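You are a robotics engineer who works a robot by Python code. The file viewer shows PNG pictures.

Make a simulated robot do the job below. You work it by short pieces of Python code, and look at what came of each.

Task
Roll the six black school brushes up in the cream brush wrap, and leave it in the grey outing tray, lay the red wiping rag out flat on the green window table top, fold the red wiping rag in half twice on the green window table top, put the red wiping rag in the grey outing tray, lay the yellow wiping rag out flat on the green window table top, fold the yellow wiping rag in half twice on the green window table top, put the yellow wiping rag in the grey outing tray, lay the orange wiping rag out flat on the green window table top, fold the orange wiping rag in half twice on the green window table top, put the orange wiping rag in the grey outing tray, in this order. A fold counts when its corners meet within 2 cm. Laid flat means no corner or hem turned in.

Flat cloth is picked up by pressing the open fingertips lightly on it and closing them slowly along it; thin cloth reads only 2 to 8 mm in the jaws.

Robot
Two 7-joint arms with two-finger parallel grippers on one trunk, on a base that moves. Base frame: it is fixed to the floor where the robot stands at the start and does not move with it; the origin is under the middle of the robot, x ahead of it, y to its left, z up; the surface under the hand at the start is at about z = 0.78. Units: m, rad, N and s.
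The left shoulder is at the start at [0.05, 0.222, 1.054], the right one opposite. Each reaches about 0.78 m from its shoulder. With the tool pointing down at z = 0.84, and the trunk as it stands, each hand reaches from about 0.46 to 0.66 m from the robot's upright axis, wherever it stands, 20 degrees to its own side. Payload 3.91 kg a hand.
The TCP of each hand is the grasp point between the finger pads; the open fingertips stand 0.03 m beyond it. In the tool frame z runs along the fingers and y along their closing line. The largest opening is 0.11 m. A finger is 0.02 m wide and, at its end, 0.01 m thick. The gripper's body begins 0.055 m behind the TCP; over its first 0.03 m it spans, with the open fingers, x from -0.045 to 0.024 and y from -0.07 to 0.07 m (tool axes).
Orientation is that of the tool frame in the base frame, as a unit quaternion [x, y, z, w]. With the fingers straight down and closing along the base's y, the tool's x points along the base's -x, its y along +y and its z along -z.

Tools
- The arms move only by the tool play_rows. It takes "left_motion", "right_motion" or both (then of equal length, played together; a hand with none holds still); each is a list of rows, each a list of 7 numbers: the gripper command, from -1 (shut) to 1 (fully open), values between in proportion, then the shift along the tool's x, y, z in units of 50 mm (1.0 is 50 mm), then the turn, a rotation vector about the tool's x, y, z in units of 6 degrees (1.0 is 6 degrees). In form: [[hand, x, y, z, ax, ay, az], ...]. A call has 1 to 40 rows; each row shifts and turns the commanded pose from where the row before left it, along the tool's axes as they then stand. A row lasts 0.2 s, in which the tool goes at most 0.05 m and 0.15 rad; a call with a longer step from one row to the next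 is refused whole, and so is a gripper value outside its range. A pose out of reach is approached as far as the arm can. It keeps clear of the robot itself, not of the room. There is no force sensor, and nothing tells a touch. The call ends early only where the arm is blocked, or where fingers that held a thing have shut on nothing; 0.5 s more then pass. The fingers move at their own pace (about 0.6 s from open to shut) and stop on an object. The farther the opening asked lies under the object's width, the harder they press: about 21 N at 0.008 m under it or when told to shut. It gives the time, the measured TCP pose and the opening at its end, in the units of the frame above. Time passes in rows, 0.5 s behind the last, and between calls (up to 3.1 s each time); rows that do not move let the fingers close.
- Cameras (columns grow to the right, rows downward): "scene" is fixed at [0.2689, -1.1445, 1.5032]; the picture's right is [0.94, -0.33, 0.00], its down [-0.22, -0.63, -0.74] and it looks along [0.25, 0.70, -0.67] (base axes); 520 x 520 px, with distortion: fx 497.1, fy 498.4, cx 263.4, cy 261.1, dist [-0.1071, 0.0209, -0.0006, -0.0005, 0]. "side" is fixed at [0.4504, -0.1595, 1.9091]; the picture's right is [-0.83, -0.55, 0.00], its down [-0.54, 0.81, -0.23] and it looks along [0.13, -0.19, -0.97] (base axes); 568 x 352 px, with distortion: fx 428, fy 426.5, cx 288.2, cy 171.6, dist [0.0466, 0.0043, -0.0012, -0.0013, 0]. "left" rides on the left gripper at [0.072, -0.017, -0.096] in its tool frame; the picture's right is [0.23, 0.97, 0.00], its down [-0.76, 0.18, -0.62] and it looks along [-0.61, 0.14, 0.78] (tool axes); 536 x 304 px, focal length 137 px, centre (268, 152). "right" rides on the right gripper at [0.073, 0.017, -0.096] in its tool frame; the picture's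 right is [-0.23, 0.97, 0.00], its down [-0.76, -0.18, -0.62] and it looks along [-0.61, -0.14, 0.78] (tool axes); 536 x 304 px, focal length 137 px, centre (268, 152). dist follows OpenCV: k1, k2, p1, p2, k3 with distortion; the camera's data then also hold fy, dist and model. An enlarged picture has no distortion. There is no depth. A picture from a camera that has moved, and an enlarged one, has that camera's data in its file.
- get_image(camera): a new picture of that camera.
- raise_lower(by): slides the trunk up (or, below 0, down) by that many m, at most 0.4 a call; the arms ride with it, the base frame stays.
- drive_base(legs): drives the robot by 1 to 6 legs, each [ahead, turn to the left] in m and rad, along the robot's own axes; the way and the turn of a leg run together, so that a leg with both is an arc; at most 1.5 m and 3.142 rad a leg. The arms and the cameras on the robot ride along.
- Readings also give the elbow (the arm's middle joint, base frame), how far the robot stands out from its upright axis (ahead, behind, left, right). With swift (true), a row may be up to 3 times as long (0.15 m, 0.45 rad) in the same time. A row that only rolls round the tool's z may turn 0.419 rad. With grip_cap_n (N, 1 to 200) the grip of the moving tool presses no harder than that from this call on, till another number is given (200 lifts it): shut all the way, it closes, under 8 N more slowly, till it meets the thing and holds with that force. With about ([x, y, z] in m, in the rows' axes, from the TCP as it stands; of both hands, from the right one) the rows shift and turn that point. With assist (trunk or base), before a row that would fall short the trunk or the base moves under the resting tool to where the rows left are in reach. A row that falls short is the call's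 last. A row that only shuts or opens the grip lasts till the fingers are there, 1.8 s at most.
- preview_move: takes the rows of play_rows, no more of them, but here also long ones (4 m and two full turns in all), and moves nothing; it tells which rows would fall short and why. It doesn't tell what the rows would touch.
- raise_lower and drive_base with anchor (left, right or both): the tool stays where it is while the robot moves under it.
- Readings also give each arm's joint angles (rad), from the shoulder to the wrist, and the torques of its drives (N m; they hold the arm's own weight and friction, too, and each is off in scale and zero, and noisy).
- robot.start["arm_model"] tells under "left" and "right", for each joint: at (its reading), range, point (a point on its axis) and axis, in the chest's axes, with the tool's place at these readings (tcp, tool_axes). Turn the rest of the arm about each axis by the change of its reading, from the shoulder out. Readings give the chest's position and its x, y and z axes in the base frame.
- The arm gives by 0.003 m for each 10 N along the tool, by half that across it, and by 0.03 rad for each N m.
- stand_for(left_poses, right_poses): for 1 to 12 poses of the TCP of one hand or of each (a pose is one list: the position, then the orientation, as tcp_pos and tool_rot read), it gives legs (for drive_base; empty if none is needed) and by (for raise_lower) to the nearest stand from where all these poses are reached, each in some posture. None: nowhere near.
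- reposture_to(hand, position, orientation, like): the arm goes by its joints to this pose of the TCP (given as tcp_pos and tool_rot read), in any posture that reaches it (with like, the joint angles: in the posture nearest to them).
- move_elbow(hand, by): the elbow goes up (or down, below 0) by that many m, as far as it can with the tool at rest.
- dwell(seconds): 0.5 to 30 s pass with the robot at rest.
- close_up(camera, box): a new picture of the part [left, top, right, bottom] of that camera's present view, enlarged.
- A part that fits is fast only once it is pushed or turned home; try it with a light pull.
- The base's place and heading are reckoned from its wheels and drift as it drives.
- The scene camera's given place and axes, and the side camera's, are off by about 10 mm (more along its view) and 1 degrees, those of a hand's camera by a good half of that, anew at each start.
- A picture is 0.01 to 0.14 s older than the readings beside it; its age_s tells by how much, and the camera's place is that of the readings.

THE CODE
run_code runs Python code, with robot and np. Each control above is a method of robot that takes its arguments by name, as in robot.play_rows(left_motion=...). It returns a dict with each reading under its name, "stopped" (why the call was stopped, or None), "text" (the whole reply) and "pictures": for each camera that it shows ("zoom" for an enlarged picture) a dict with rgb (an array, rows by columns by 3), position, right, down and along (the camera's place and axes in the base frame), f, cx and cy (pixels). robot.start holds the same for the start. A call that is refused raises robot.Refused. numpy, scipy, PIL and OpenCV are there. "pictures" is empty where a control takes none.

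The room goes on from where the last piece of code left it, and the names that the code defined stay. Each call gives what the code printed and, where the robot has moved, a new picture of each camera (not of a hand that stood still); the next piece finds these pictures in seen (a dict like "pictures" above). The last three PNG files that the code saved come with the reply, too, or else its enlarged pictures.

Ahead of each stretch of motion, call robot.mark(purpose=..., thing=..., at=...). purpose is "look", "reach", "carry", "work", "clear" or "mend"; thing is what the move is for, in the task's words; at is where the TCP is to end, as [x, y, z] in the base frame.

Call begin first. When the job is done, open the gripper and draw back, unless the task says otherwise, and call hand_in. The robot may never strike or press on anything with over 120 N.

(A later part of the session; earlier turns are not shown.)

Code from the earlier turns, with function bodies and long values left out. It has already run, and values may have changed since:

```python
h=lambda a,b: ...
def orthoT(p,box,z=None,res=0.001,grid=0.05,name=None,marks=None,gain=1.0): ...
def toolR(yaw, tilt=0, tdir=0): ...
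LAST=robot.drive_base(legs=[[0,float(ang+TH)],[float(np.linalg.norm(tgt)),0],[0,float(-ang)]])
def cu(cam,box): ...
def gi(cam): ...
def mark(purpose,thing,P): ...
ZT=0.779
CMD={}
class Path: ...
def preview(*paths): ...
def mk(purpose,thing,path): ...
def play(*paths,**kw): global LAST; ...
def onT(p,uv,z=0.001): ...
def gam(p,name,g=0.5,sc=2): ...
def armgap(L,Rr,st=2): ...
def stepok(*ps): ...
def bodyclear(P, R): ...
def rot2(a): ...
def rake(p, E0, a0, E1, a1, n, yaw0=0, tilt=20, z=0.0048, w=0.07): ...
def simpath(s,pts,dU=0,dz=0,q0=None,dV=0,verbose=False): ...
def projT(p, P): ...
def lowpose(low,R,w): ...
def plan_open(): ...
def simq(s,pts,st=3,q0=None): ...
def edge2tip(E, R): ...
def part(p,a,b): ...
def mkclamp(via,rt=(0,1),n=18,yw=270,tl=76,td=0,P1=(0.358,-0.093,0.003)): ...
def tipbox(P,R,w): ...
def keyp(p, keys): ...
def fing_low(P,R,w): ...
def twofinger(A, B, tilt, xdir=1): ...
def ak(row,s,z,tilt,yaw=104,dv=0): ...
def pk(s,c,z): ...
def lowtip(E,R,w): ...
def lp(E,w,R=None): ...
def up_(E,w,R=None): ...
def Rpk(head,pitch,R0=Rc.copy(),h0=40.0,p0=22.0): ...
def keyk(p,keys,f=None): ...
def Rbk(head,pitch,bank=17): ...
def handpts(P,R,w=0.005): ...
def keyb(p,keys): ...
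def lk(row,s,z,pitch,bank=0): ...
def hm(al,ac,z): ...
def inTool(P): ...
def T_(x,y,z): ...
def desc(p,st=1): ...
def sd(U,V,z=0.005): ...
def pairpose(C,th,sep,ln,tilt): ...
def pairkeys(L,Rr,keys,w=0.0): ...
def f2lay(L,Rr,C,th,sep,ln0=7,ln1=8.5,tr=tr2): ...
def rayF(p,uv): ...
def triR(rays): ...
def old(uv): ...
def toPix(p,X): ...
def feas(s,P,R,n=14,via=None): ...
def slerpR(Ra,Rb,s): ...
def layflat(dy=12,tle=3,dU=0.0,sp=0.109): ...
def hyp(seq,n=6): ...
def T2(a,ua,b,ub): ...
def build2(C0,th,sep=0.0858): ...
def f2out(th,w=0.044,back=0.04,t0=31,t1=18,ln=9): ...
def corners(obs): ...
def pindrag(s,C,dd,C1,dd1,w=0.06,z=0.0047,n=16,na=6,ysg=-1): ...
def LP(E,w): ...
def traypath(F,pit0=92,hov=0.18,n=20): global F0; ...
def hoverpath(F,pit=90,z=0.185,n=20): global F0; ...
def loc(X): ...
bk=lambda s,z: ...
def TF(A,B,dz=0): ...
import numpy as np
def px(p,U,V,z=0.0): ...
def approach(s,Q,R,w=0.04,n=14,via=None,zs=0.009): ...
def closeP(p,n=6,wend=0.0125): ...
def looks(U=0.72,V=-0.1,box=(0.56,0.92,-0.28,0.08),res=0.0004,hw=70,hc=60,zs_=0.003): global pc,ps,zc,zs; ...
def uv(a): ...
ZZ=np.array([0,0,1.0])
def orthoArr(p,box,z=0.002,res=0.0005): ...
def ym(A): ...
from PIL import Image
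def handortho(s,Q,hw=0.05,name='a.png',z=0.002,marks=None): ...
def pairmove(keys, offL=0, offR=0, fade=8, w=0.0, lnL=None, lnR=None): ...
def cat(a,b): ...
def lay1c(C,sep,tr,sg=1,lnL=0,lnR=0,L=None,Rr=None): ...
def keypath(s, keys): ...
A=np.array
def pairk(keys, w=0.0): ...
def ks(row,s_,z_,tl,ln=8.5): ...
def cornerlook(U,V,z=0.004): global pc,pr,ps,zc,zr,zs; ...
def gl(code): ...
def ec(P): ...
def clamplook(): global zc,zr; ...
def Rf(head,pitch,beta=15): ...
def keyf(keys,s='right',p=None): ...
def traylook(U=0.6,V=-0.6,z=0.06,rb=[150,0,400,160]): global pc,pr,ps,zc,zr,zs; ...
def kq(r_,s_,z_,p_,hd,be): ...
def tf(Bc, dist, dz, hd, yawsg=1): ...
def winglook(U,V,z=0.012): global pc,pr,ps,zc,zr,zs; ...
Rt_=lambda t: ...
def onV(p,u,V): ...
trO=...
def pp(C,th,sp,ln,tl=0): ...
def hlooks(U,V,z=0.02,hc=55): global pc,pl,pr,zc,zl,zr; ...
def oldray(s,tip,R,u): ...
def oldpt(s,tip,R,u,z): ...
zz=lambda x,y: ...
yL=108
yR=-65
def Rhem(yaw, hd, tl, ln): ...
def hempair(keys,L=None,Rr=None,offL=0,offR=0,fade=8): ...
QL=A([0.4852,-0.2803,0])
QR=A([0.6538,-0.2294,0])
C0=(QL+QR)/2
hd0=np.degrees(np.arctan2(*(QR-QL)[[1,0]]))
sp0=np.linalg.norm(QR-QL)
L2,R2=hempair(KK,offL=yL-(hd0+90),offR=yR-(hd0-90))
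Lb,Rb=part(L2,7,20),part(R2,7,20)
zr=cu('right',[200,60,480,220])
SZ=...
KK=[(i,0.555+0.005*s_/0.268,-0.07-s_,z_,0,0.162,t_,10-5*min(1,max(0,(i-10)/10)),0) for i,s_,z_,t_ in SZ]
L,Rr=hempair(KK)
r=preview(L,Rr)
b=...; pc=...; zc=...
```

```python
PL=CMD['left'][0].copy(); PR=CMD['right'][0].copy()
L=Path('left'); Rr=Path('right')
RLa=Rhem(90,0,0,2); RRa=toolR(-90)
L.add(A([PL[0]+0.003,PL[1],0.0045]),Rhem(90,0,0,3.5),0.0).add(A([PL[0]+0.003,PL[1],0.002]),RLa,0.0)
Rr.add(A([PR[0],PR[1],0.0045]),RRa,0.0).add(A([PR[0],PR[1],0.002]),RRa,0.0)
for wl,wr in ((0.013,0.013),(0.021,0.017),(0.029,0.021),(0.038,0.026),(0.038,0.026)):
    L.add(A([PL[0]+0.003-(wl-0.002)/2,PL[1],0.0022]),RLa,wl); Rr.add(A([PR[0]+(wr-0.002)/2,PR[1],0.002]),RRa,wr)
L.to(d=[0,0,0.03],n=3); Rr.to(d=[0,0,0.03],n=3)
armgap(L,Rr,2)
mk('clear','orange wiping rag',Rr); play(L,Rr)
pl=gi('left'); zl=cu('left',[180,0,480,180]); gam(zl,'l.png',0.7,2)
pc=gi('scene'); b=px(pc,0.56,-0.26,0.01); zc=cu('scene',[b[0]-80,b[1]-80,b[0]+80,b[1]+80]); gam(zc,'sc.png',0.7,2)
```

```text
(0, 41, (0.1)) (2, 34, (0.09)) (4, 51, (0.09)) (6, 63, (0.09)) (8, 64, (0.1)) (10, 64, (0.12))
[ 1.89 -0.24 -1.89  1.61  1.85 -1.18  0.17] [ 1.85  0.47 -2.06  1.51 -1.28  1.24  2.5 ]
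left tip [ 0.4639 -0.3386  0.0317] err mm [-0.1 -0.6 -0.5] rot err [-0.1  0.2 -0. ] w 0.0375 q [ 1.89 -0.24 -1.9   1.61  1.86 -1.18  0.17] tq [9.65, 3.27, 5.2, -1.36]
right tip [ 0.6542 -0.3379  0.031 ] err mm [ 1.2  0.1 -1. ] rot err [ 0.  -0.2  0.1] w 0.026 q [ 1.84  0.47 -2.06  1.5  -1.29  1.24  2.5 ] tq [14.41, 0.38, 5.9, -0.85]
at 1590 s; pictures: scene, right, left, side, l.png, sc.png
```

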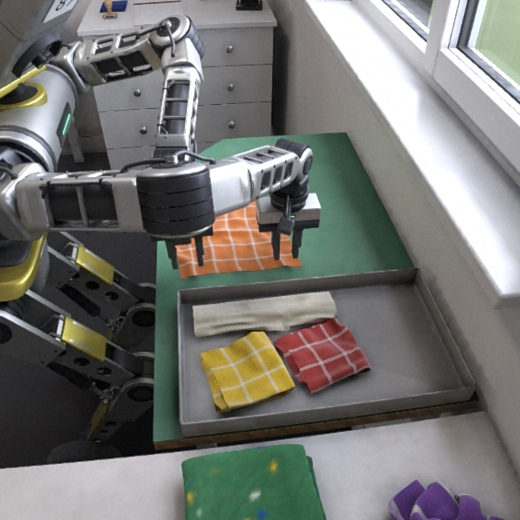

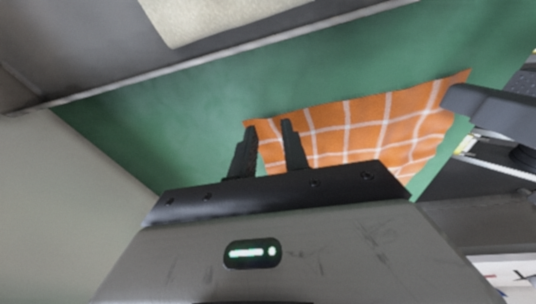

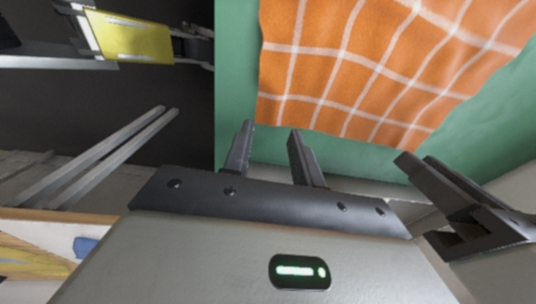

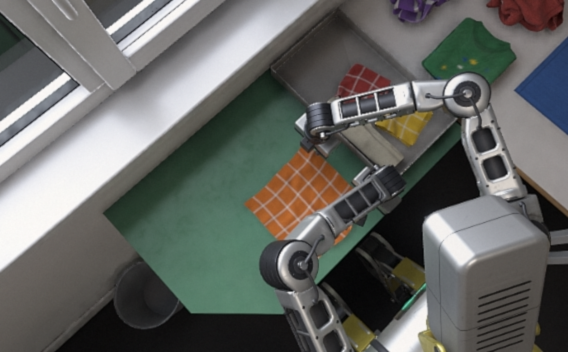

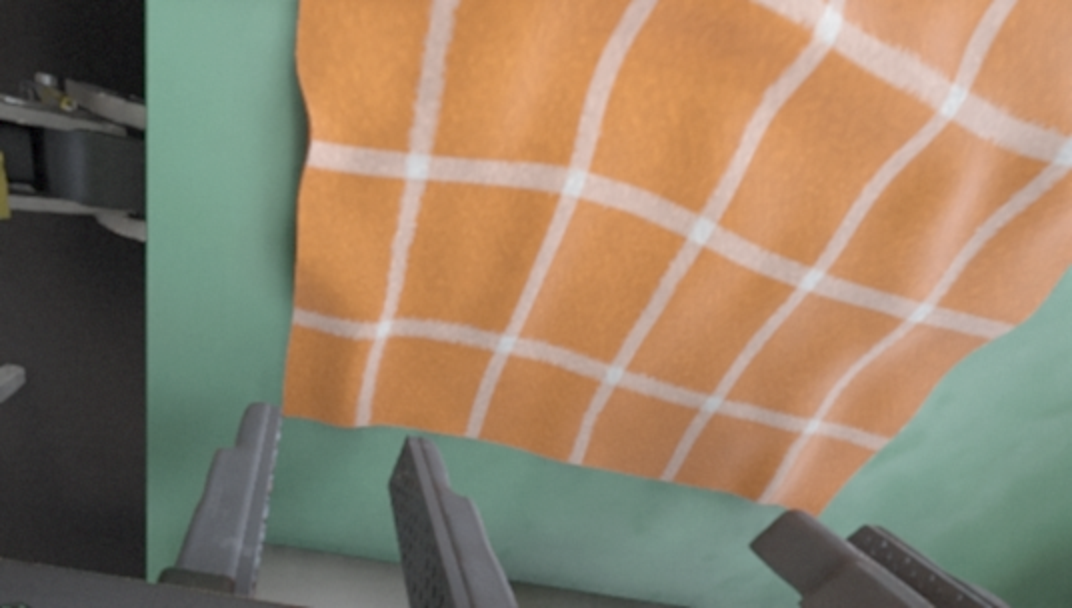

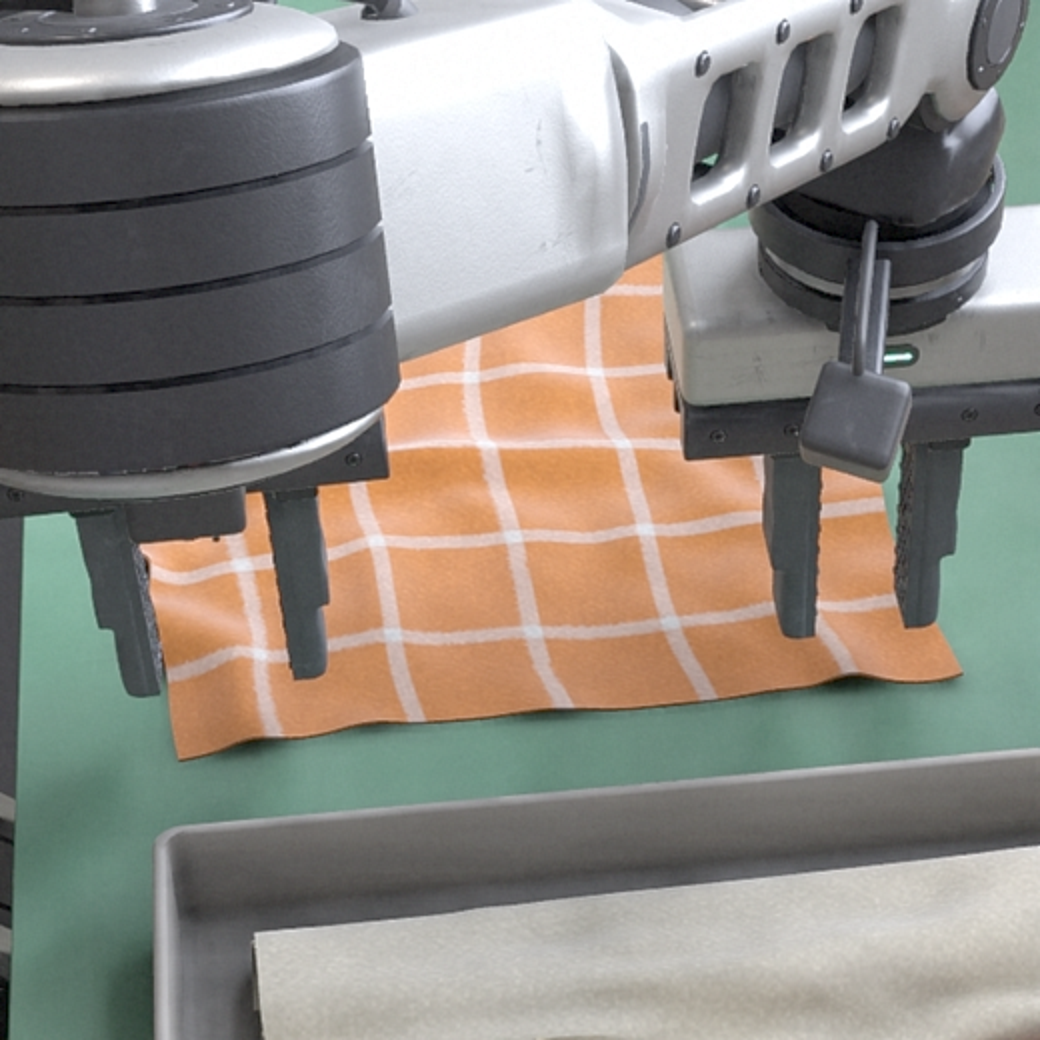

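```python
QL=A([0.462,-0.233,0]); QR=A([0.65,-0.2235,0]); yL=184; yR=2
L=keypath('left',[(6,A([0.452,-0.29,0.05]),toolR(135),0.04),(13,QL+[0,0,0.022],toolR(yL),0.04)])
Rr=keypath('right',[(6,A([0.662,-0.285,0.05]),toolR(-47),0.035),(13,QR+[0,0,0.022],toolR(yR),0.04)])
stepok(L,Rr); armgap(L,Rr,1); r=preview(L,Rr)
if 'short' not in r['text']:
    mark('reach','orange wiping rag',QR+[0,0,ZT+0.03]); play(L,Rr)
    zl=handortho('left',QL,0.05,'l.png',0.003,marks=[QL]); zr=handortho('right',QR,0.05,'r.png',0.002,marks=[QR])
    pl=gi('left'); pr=gi('right'); bx=(0.40,0.72,-0.38,-0.06)
    z1=cu('left',[130,40,410,200]); z2=cu('right',[130,40,410,200])
    i1=orthoT(z1,bx,z=ZT+0.003,res=0.0005,grid=0.02); i2=orthoT(z2,bx,z=ZT+0.003,res=0.0005,grid=0.02)
    Image.fromarray(np.hstack([i1,i2])).save('o1.png')
```

```text
max step 0.131 0.012
(0, 64, (0.12)) (1, 72, (0.12)) (2, 68, (0.13)) (3, 67, (0.13)) (4, 72, (0.13)) (5, 81, (0.13)) (6, 83, (0.27)) (7, 84, (0.27)) (8, 84, (0.27)) (9, 84, (0.26)) (10, 83, (0.26)) (11, 81, (0.25)) (12, 79, (0.25)) (13, 76, (0.24))
[ 2.1  -0.01 -2.13  1.96  1.95 -0.9   1.75] [ 1.71  0.18 -1.9   1.32 -1.35  1.32  1.05]
13 rows: every row is in reach
left tip [ 0.4614 -0.2338  0.0207] err mm [-0.6 -0.8 -1.3] rot err [-0.2  0.1  0.2] w 0.0406 q [ 2.1  -0.02 -2.14  1.96  1.95 -0.89  1.75] tq [9.96, 2.92, 4.38, -1.69]
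right tip [ 0.6509 -0.2228  0.0207] err mm [ 0.9  0.7 -1.3] rot err [ 0.2 -0.3  0.3] w 0.0387 q [ 1.71  0.18 -1.9   1.31 -1.35  1.31  1.04] tq [15.29, 0.97, 5.54, -0.31]
at 1593 s; pictures: scene, right, left, side, l.png, r.png, o1.png
```

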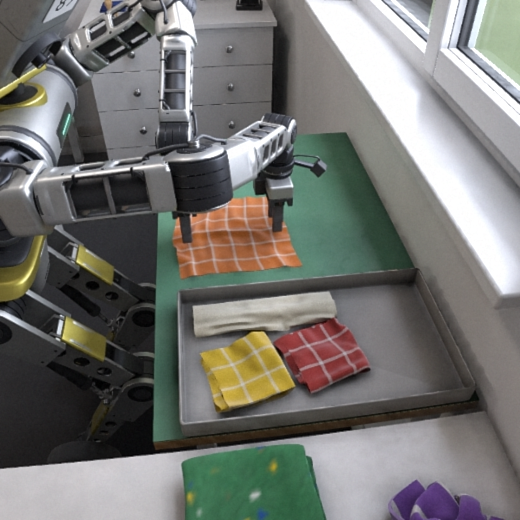

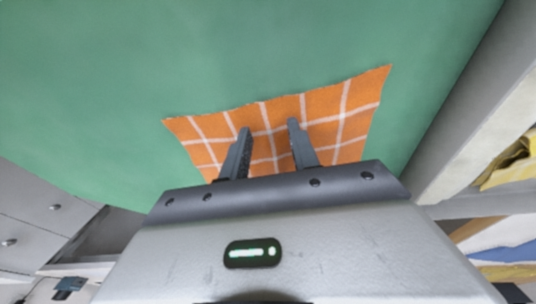

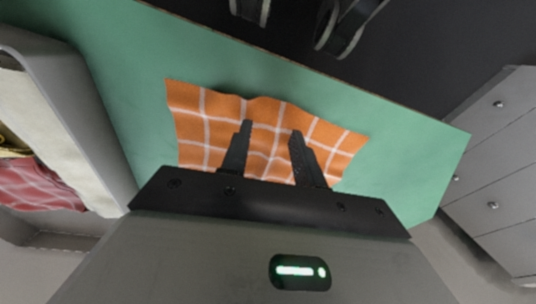

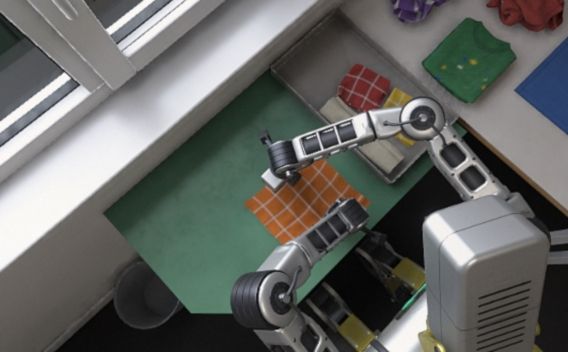

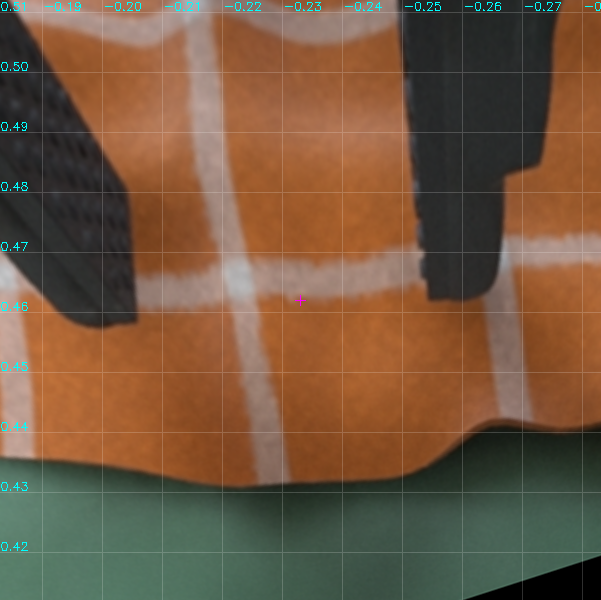

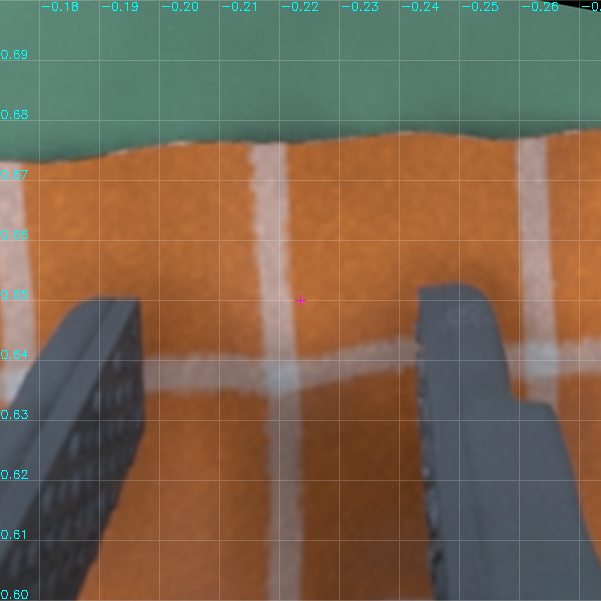

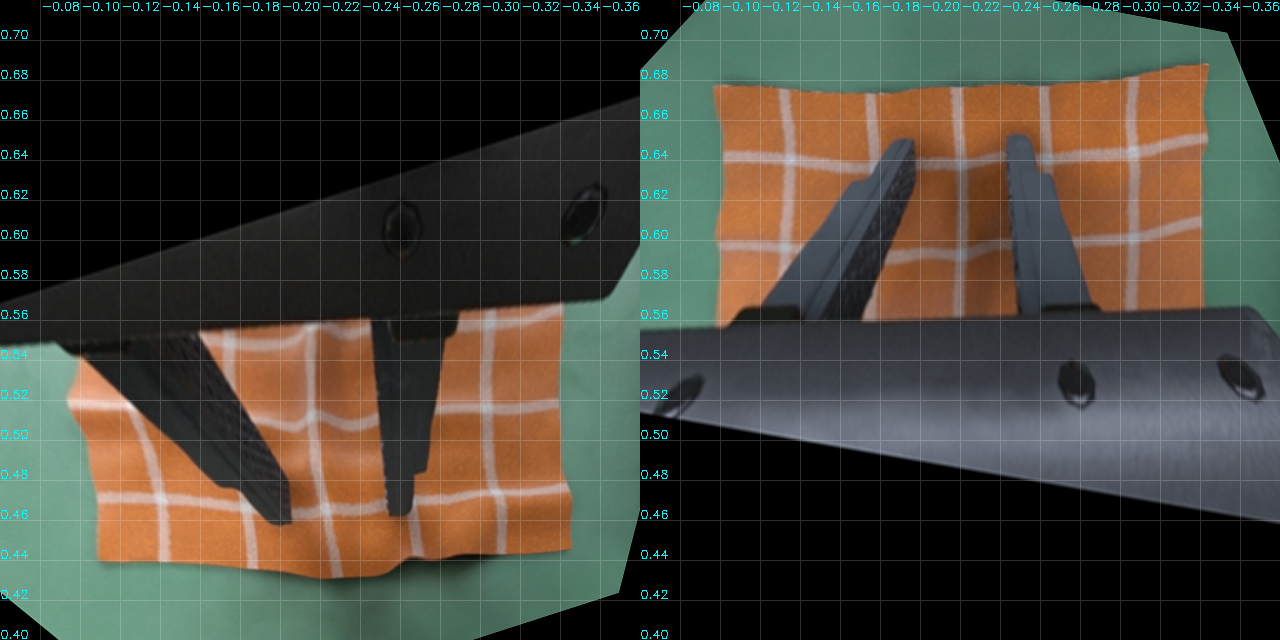

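```python
QL=A([0.4595,-0.2268,0]); QR=A([0.6497,-0.2228,0]); yL=185; yR=2
L=Path('left'); Rr=Path('right')
for p,Q,y in((L,QL,yL),(Rr,QR,yR)):
    p.add(Q+[0,0,0.012],toolR(y),0.04).add(Q+[0,0,0.005],toolR(y),0.04).add(Q,toolR(y),0.04).add(Q,toolR(y),0.04); closeP(p)
mark('reach','orange wiping rag',QR+[0,0,ZT+0.03]); play(L,Rr)
C0=(QL+QR)/2; sep=np.linalg.norm(QL-QR); th0=90+np.degrees(np.arctan2(QR[1]-QL[1],QR[0]-QL[0])); print(C0,sep,th0)
offL=yL-(th0+90); offR=yR-(th0-90); sp1=sep+0.003
L,Rr=pairmove([(0,C0[0],C0[1],0,th0,sep,0,0),(4,C0[0],C0[1],0.035,th0,sep+0.001,0,0),(10,0.552,-0.245,0.125,92,sp1,0,0),(15,0.55,-0.30,0.15,95,sp1,0,0),(19,0.549,-0.335,0.144,97,sp1,0,0)],offL,offR)
stepok(L,Rr); armgap(L,Rr,3); r=preview(L,Rr)
if min(LAST['left_grip_width'],LAST['right_grip_width'])>0.0012 and 'short' not in r['text']:
    mk('work','orange wiping rag',Rr); play(L,Rr)
    pc=gi('scene'); b=px(pc,0.545,-0.328,0.08); zc=cu('scene',[b[0]-90,b[1]-90,b[0]+90,b[1]+90]); gam(zc,'sc.png',0.7,2)
    pl=gi('left'); zl=cu('left',[230,65,320,135]); gam(zl,'l.png',0.7,2)
    pr=gi('right'); zr=cu('right',[225,65,315,135]); gam(zr,'r.png',0.7,2)
```

```text
left tip [ 0.4587 -0.228   0.0024] err mm [-0.8 -1.2  2.4] rot err [-0.2 -0.1  0.3] w 0.0022 q [ 2.08 -0.04 -2.19  1.98  1.91 -0.83  1.8 ] tq [7.1, 1.15, 2.2, -0.93]
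right tip [ 0.651  -0.222   0.0026] err mm [1.3 0.8 2.6] rot err [ 0.2 -0.6 -0.1] w 0.0053 q [ 1.68  0.17 -1.92  1.3  -1.38  1.28  1.05] tq [11.8, 0.65, 3.88, -0.58]
[ 0.5546 -0.2248  0.    ] 0.1902420563387602 91.204780963111
max step 0.013 0.018
(0, 80, (0.22)) (3, 81, (0.24)) (6, 81, (0.29)) (9, 78, (0.34)) (12, 72, (0.36)) (15, 63, (0.37)) (18, 56, (0.36)) (19, 54, (0.36))
[ 2.24 -0.24 -1.85  1.54  2.29 -1.23  1.67] [ 1.93  0.48 -1.81  1.48 -1.25  1.54  0.83]
19 rows: every row is in reach
left tip [ 0.4533 -0.3472  0.1429] err mm [ 0.2 -0.5 -1.1] rot err [ 0.1 -0.1 -0.1] w 0.0022 q [ 2.25 -0.24 -1.85  1.53  2.29 -1.23  1.67] tq [7.89, 4.97, 4.36, -2.99]
right tip [ 0.645  -0.323   0.1427] err mm [ 0.1  0.2 -1.3] rot err [-0.2  0.4  0.1] w 0.0022 q [ 1.93  0.48 -1.81  1.48 -1.24  1.54  0.83] tq [14.39, -0.35, 6.24, -2.13]
at 1607 s; pictures: scene, right, left, side, sc.png, l.png, r.png
```

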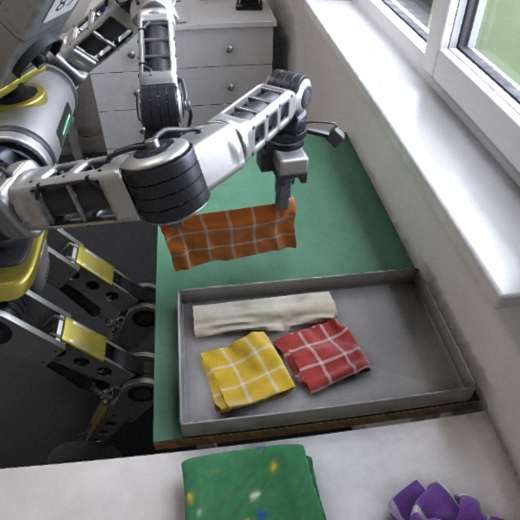

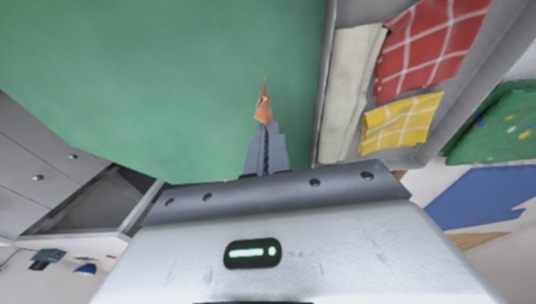

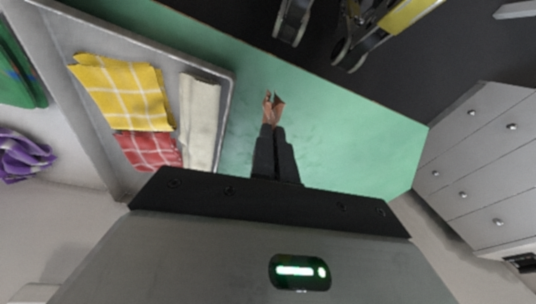

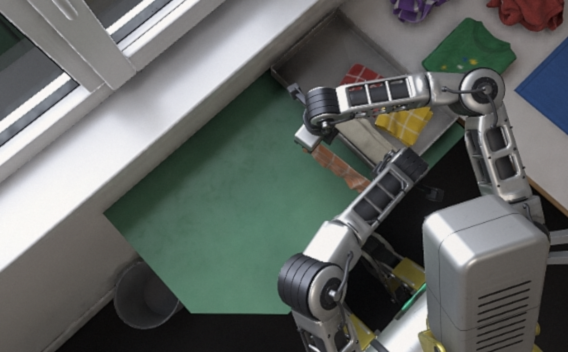

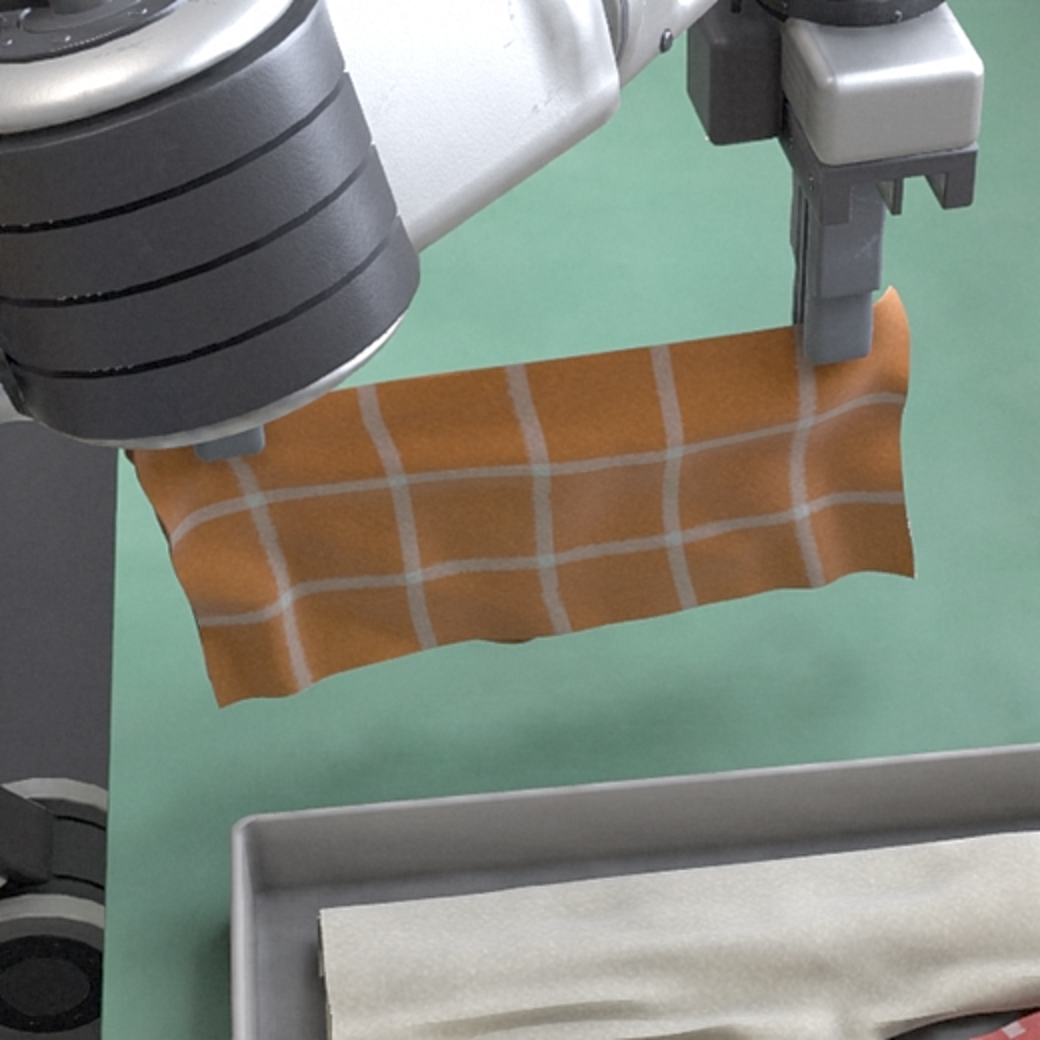

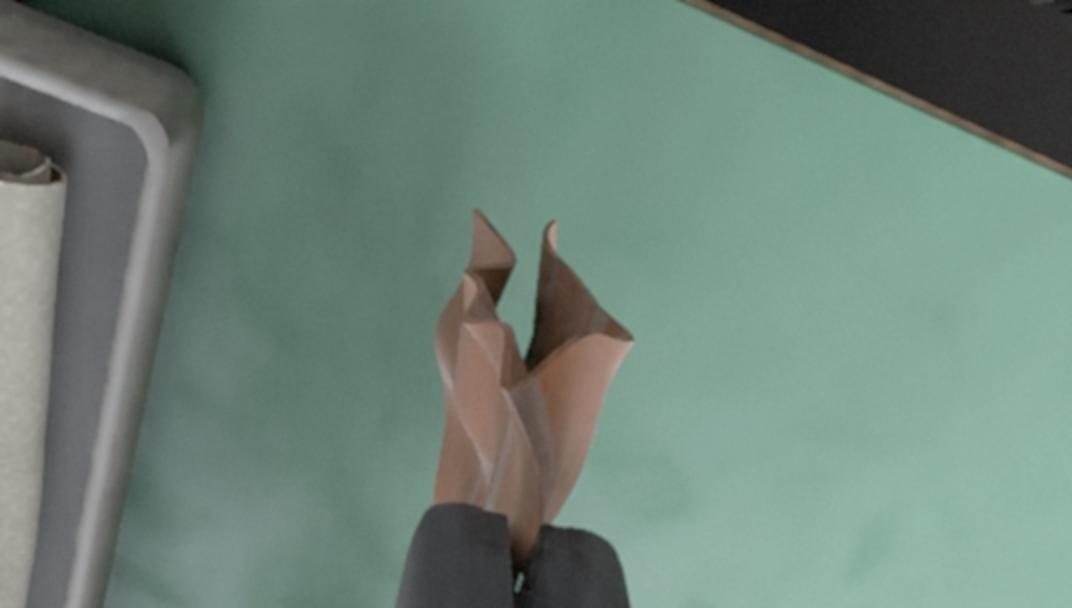

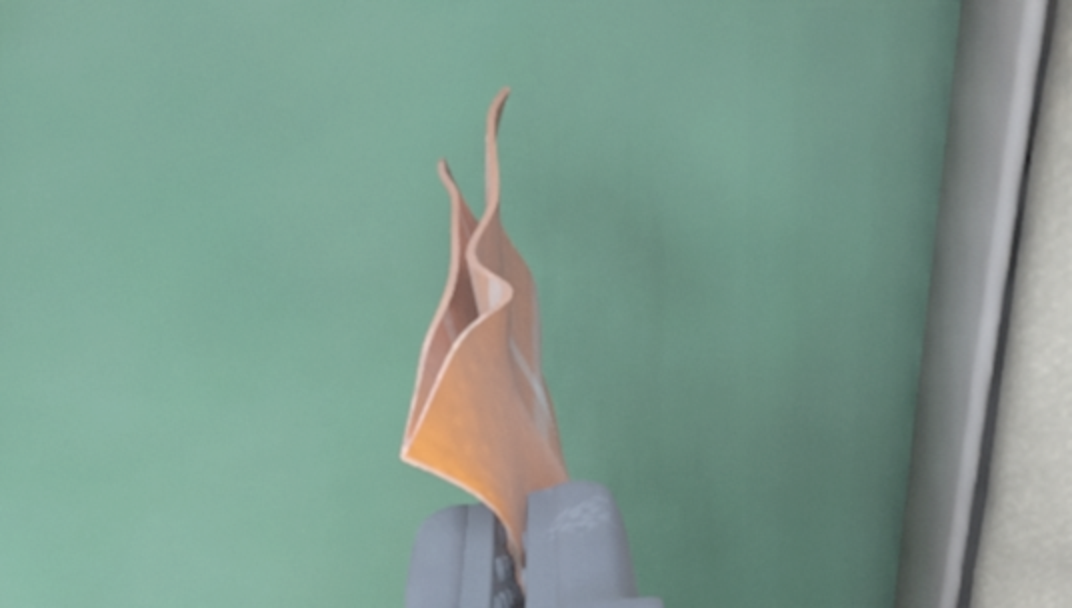

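```python
th1=97; d1=uv(th1); Cs=A([0.549,-0.335,0])
L=Path('left'); Rr=Path('right')
for s_,z_,t_ in trO:
    a,b,c,d=pp(Cs+d1*s_+ZZ*z_+A([0.008*s_/0.167,0,0]),th1,sp1,0,t_); L.add(a,b,0.0); Rr.add(c,d,0.0)
stepok(L,Rr); armgap(L,Rr,4); r=preview(L,Rr)
if 'short' not in r['text']:
    mk('work','orange wiping rag',Rr); play(L,Rr)
    pc=gi('scene'); b=px(pc,0.545,-0.22,0.01); zc=cu('scene',[b[0]-68,b[1]-68,b[0]+68,b[1]+68]); gam(zc,'sc.png',0.7,2)
    pl=gi('left'); zl=cu('left',[170,50,310,140]); gam(zl,'l.png',0.7,2)
    pr=gi('right'); zr=cu('right',[240,45,380,135]); gam(zr,'r.png',0.7,2)
```

```text
max step 0.052 0.019
(0, 54, (0.36)) (4, 62, (0.34)) (8, 77, (0.31)) (12, 83, (0.26)) (16, 78, (0.16))
[ 2.16  0.36 -2.43  2.38  1.18 -0.37  2.23] [ 1.66 -0.36 -2.04  0.82 -1.39  1.64  1.01]
16 rows: every row is in reach
left tip [ 0.4402 -0.1821  0.0096] err mm [-0.5 -1.1 -1.4] rot err [-0.1  0.1 -0. ] w 0.0022 q [ 2.    0.49 -2.28  2.38  1.24 -0.56  2.08] tq [8.65, -0.61, 3.94, 0.55]
right tip [ 0.6327 -0.157   0.0095] err mm [ 0.1  0.4 -1.5] rot err [-0.1 -0.   0.2] w 0.0022 q [ 1.65 -0.36 -2.04  0.81 -1.41  1.64  1.  ] tq [13.92, 1.54, 3.62, -1.77]
at 1610 s; pictures: scene, right, left, side, sc.png, l.png, r.png
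```

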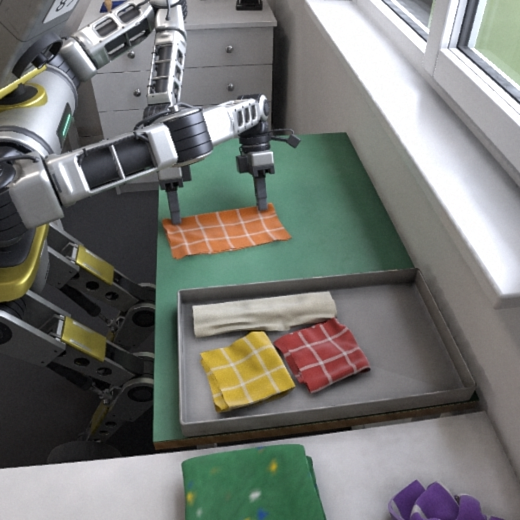

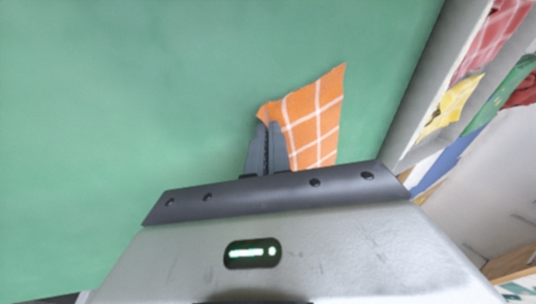

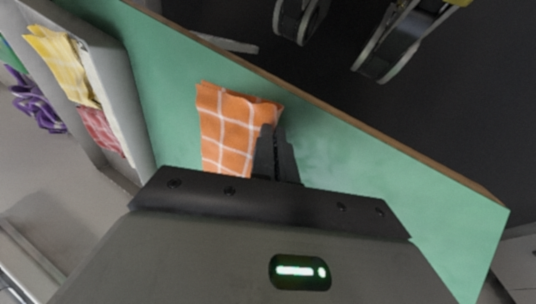

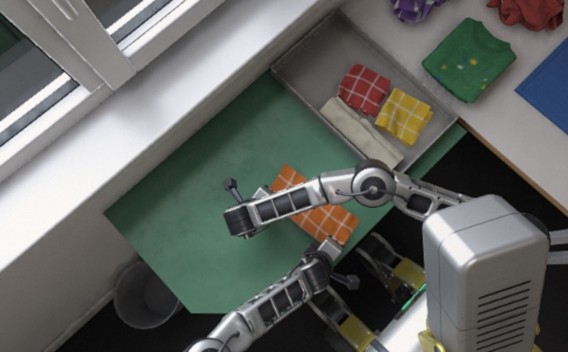

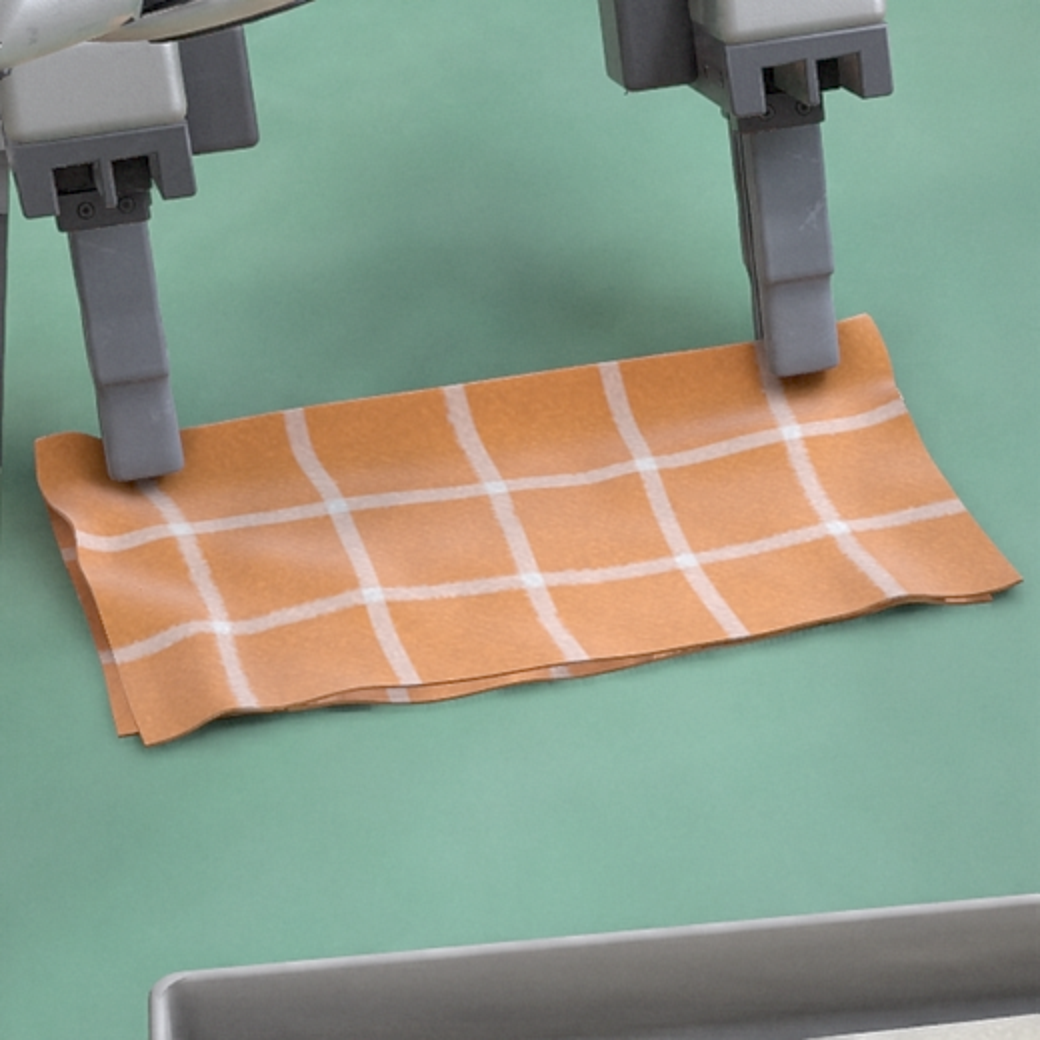

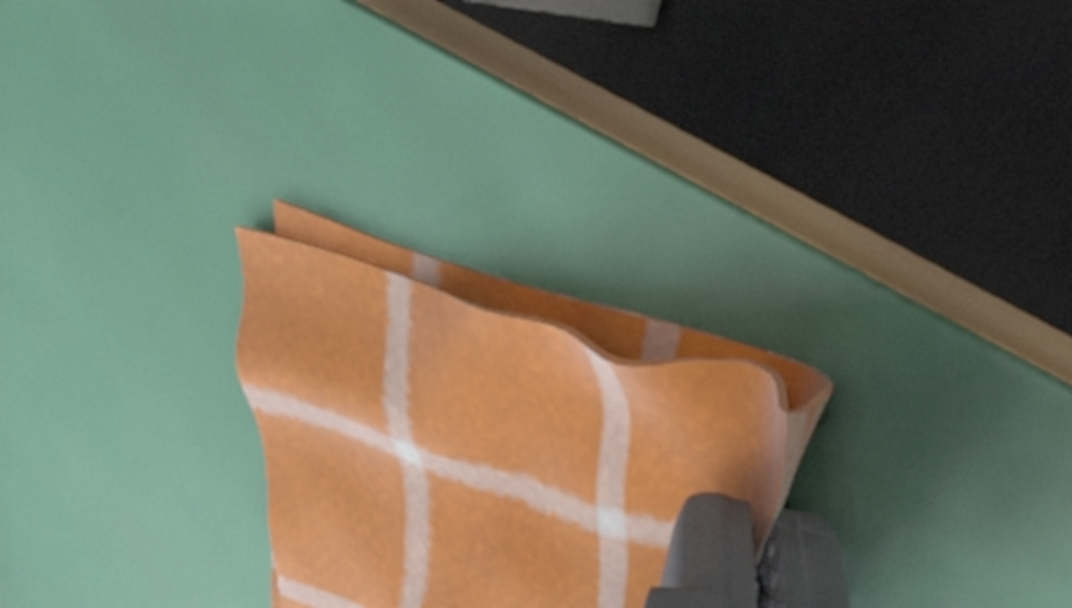

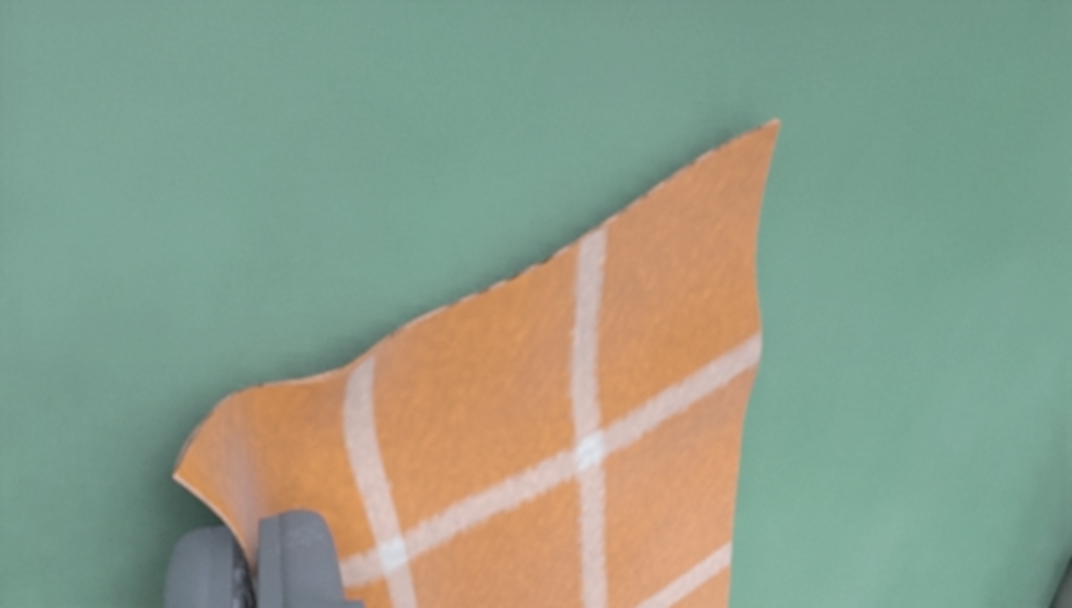

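```python
L,Rr=f2out(97,w=0.04,back=0.03,t0=25,t1=20,ln=0)
stepok(L,Rr); r=preview(L,Rr)
if 'short' not in r['text']:
    mk('clear','orange wiping rag',Rr); play(L,Rr)
    pc=gi('scene'); b=px(pc,0.545,-0.22,0.01); zc=cu('scene',[b[0]-70,b[1]-70,b[0]+70,b[1]+70]); gam(zc,'sc.png',0.7,2)
    pl=gi('left'); zl=cu('left',[160,50,300,140]); gam(zl,'l.png',0.7,2)
    pr=gi('right'); zr=cu('right',[240,45,380,135]); gam(zr,'r.png',0.7,2)
```

```text
max step 0.017 0.008
9 rows: every row is in reach
left tip [ 0.4376 -0.1666  0.0365] err mm [-1.3 -0.5 -1.5] rot err [-0.1  0.   0. ] w 0.0397 q [ 2.14  0.49 -2.26  2.4   1.5  -0.62  1.94] tq [8.86, -0.53, 4.13, -0.89]
right tip [ 0.6313 -0.1423  0.0367] err mm [ 0.6  0.3 -1.3] rot err [0.2 0.  0. ] w 0.0397 q [ 1.7  -0.33 -1.96  0.86 -1.37  1.63  1.01] tq [13.45, 1.0, 3.87, -1.79]
at 1613 s; pictures: scene, right, left, side, sc.png, l.png, r.png
```

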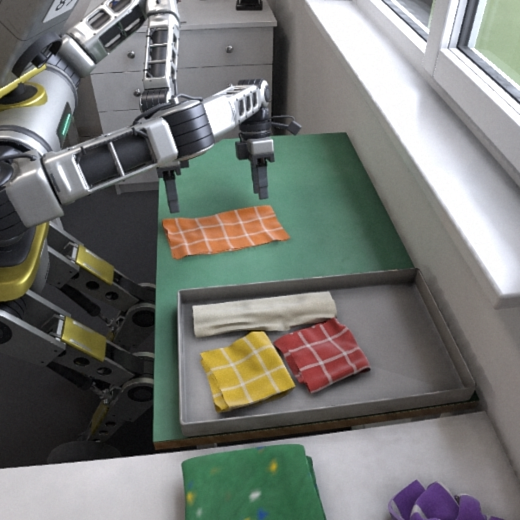

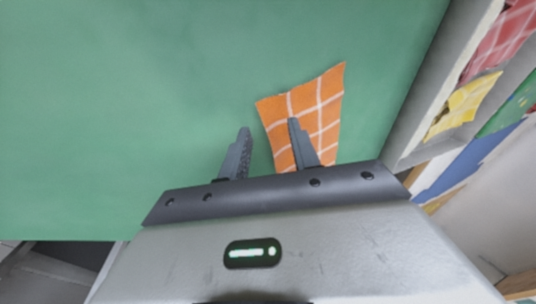

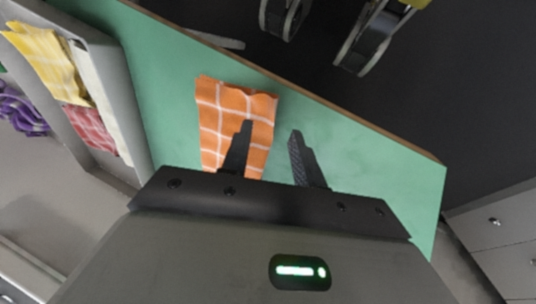

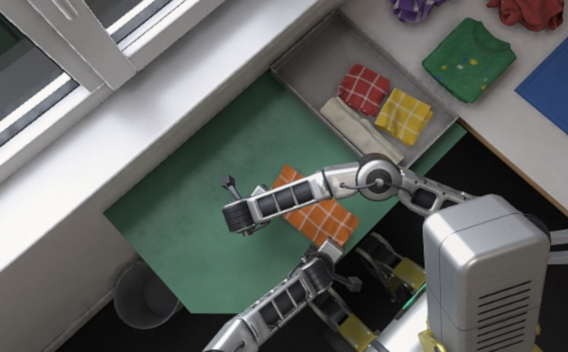

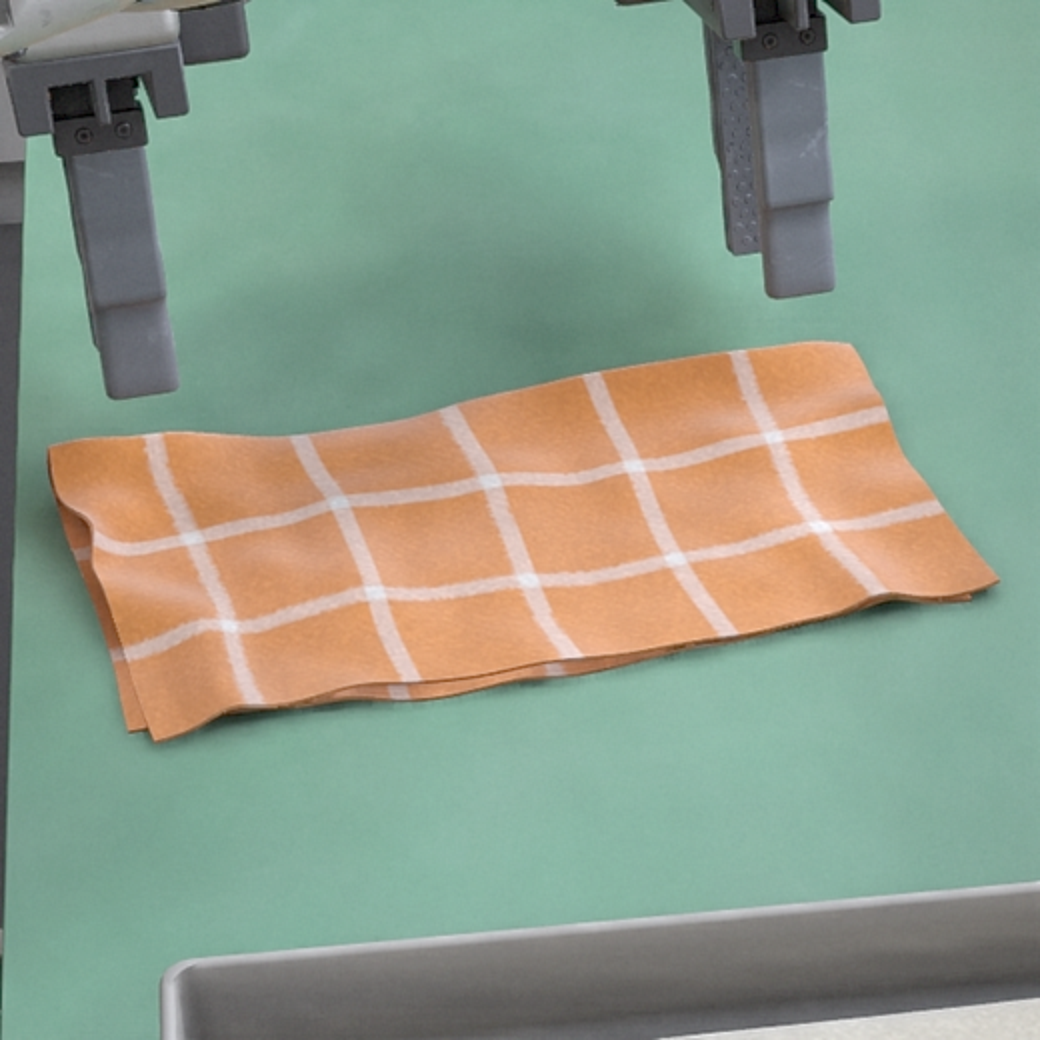

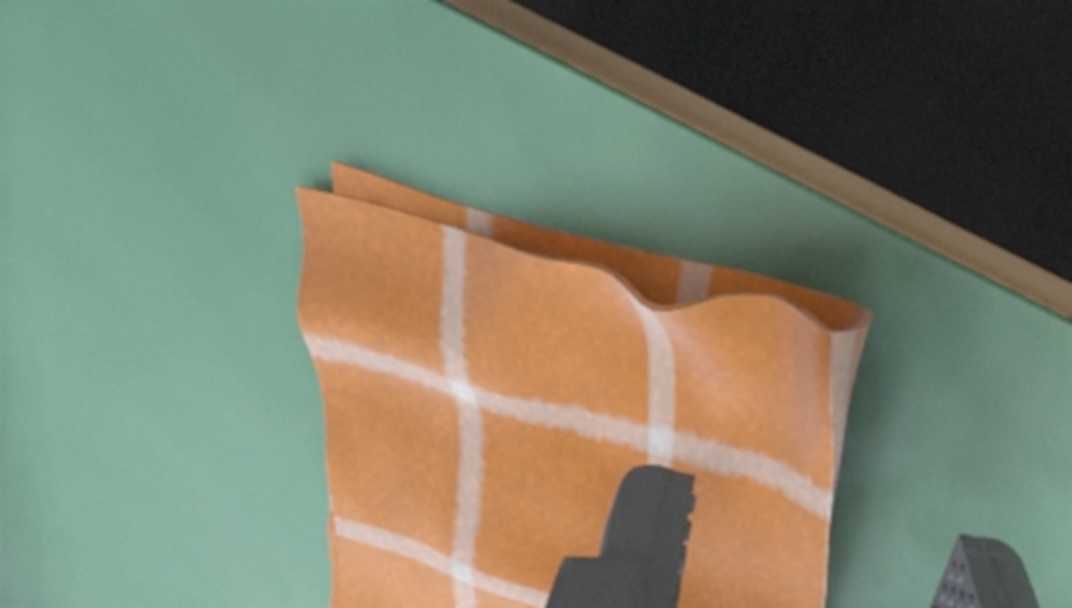

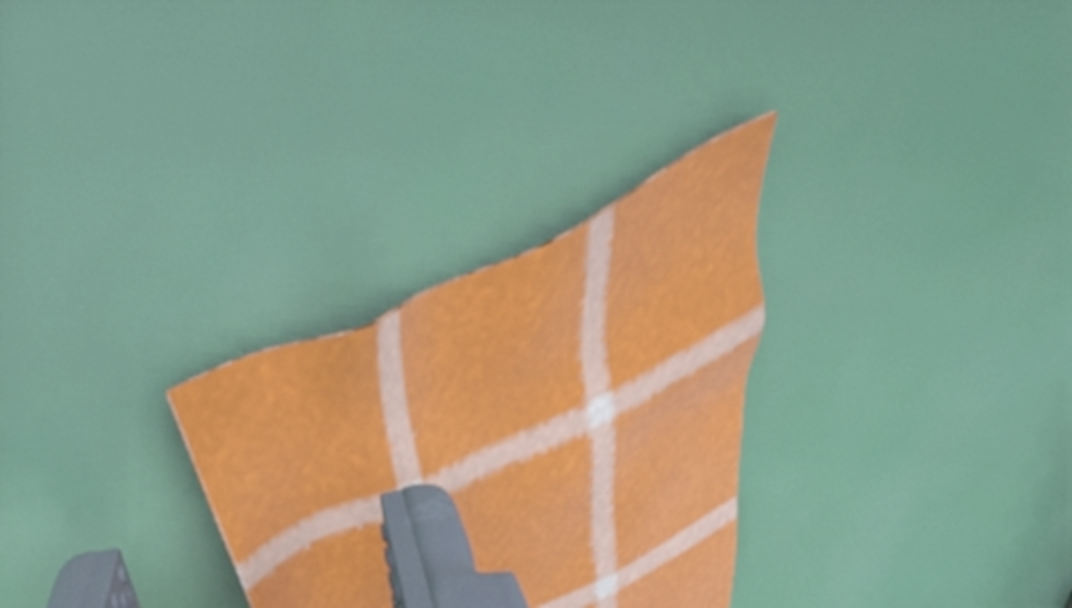

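```python
No=T2(zc,(156,740),zl,(297,187)); Ni=T2(zc,(128,732),zl,(334,163)); Ne=T2(zc,(48,449),zl,(870,314))
Fo=T2(zc,(998,581),zr,(775,112)); Fe=T2(zc,(850,345),zr,(168,394)); Fi=onT(zc,h(971,598),0.002)
for k,v in dict(No=No,Ni=Ni,Ne=Ne,Fo=Fo,Fe=Fe,Fi=Fi).items(): print(k,v)
for nm,u,z in (('s3 fold',(449,410),0.010),('s3 x1',(490,481),0.006),('s3 x2',(526,580),0.005),('s3 hem',(571,657),0.006),('s3 low',(555,672),0.002)): print(nm,onT(zc,h(*u),z))
def strip(P,C=A([0.546,-0.23,0]),th=8):
    d=A(P)-C; return np.round([d@uv(th)*1000,d@uv(th+90)*1000],1)
for k,v in dict(No=No[0],Ni=Ni[0],Ne=Ne[0],Fo=Fo[0],Fe=Fe[0],Fi=Fi).items(): print(k,strip(v))
for nm,u,z in (('s3 fold',(449,410),0.010),('s3 x1',(490,481),0.006),('s3 x2',(526,580),0.005),('s3 hem',(571,657),0.006),('s3 low',(555,672),0.002)): print(nm,strip(onT(zc,h(*u),z)))
```

```text
No (array([ 0.4388, -0.2922,  0.0024]), 0.4)
Ni (array([ 0.4313, -0.2857,  0.0005]), 0.0)
Ne (array([ 0.408 , -0.1757,  0.0141]), 1.3)
Fo (array([ 0.6799, -0.2581,  0.006 ]), 0.2)
Fe (array([ 0.6531, -0.139 ,  0.0034]), 0.8)
Fi [ 0.6721 -0.2601  0.002 ]
s3 fold [ 0.528  -0.1654  0.01  ]
s3 x1 [ 0.538  -0.1955  0.006 ]
s3 x2 [ 0.5453 -0.2402  0.005 ]
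s3 hem [ 0.5553 -0.2758  0.006 ]
s3 low [ 0.5506 -0.2771  0.002 ]
No [-114.8  -46.7]
Ni [-121.3  -39.2]
Ne [-129.1   73. ]
Fo [128.7 -46.5]
Fe [118.7  75.2]
Fi [120.7 -47.4]
s3 fold [-8.9 66.5]
s3 x1 [-3.1 35.3]
s3 x2 [ -2.1 -10. ]
s3 hem [  2.9 -46.7]
s3 low [ -2.  -47.3]
at 1613 s; pictures: none, as the robot has not moved
```

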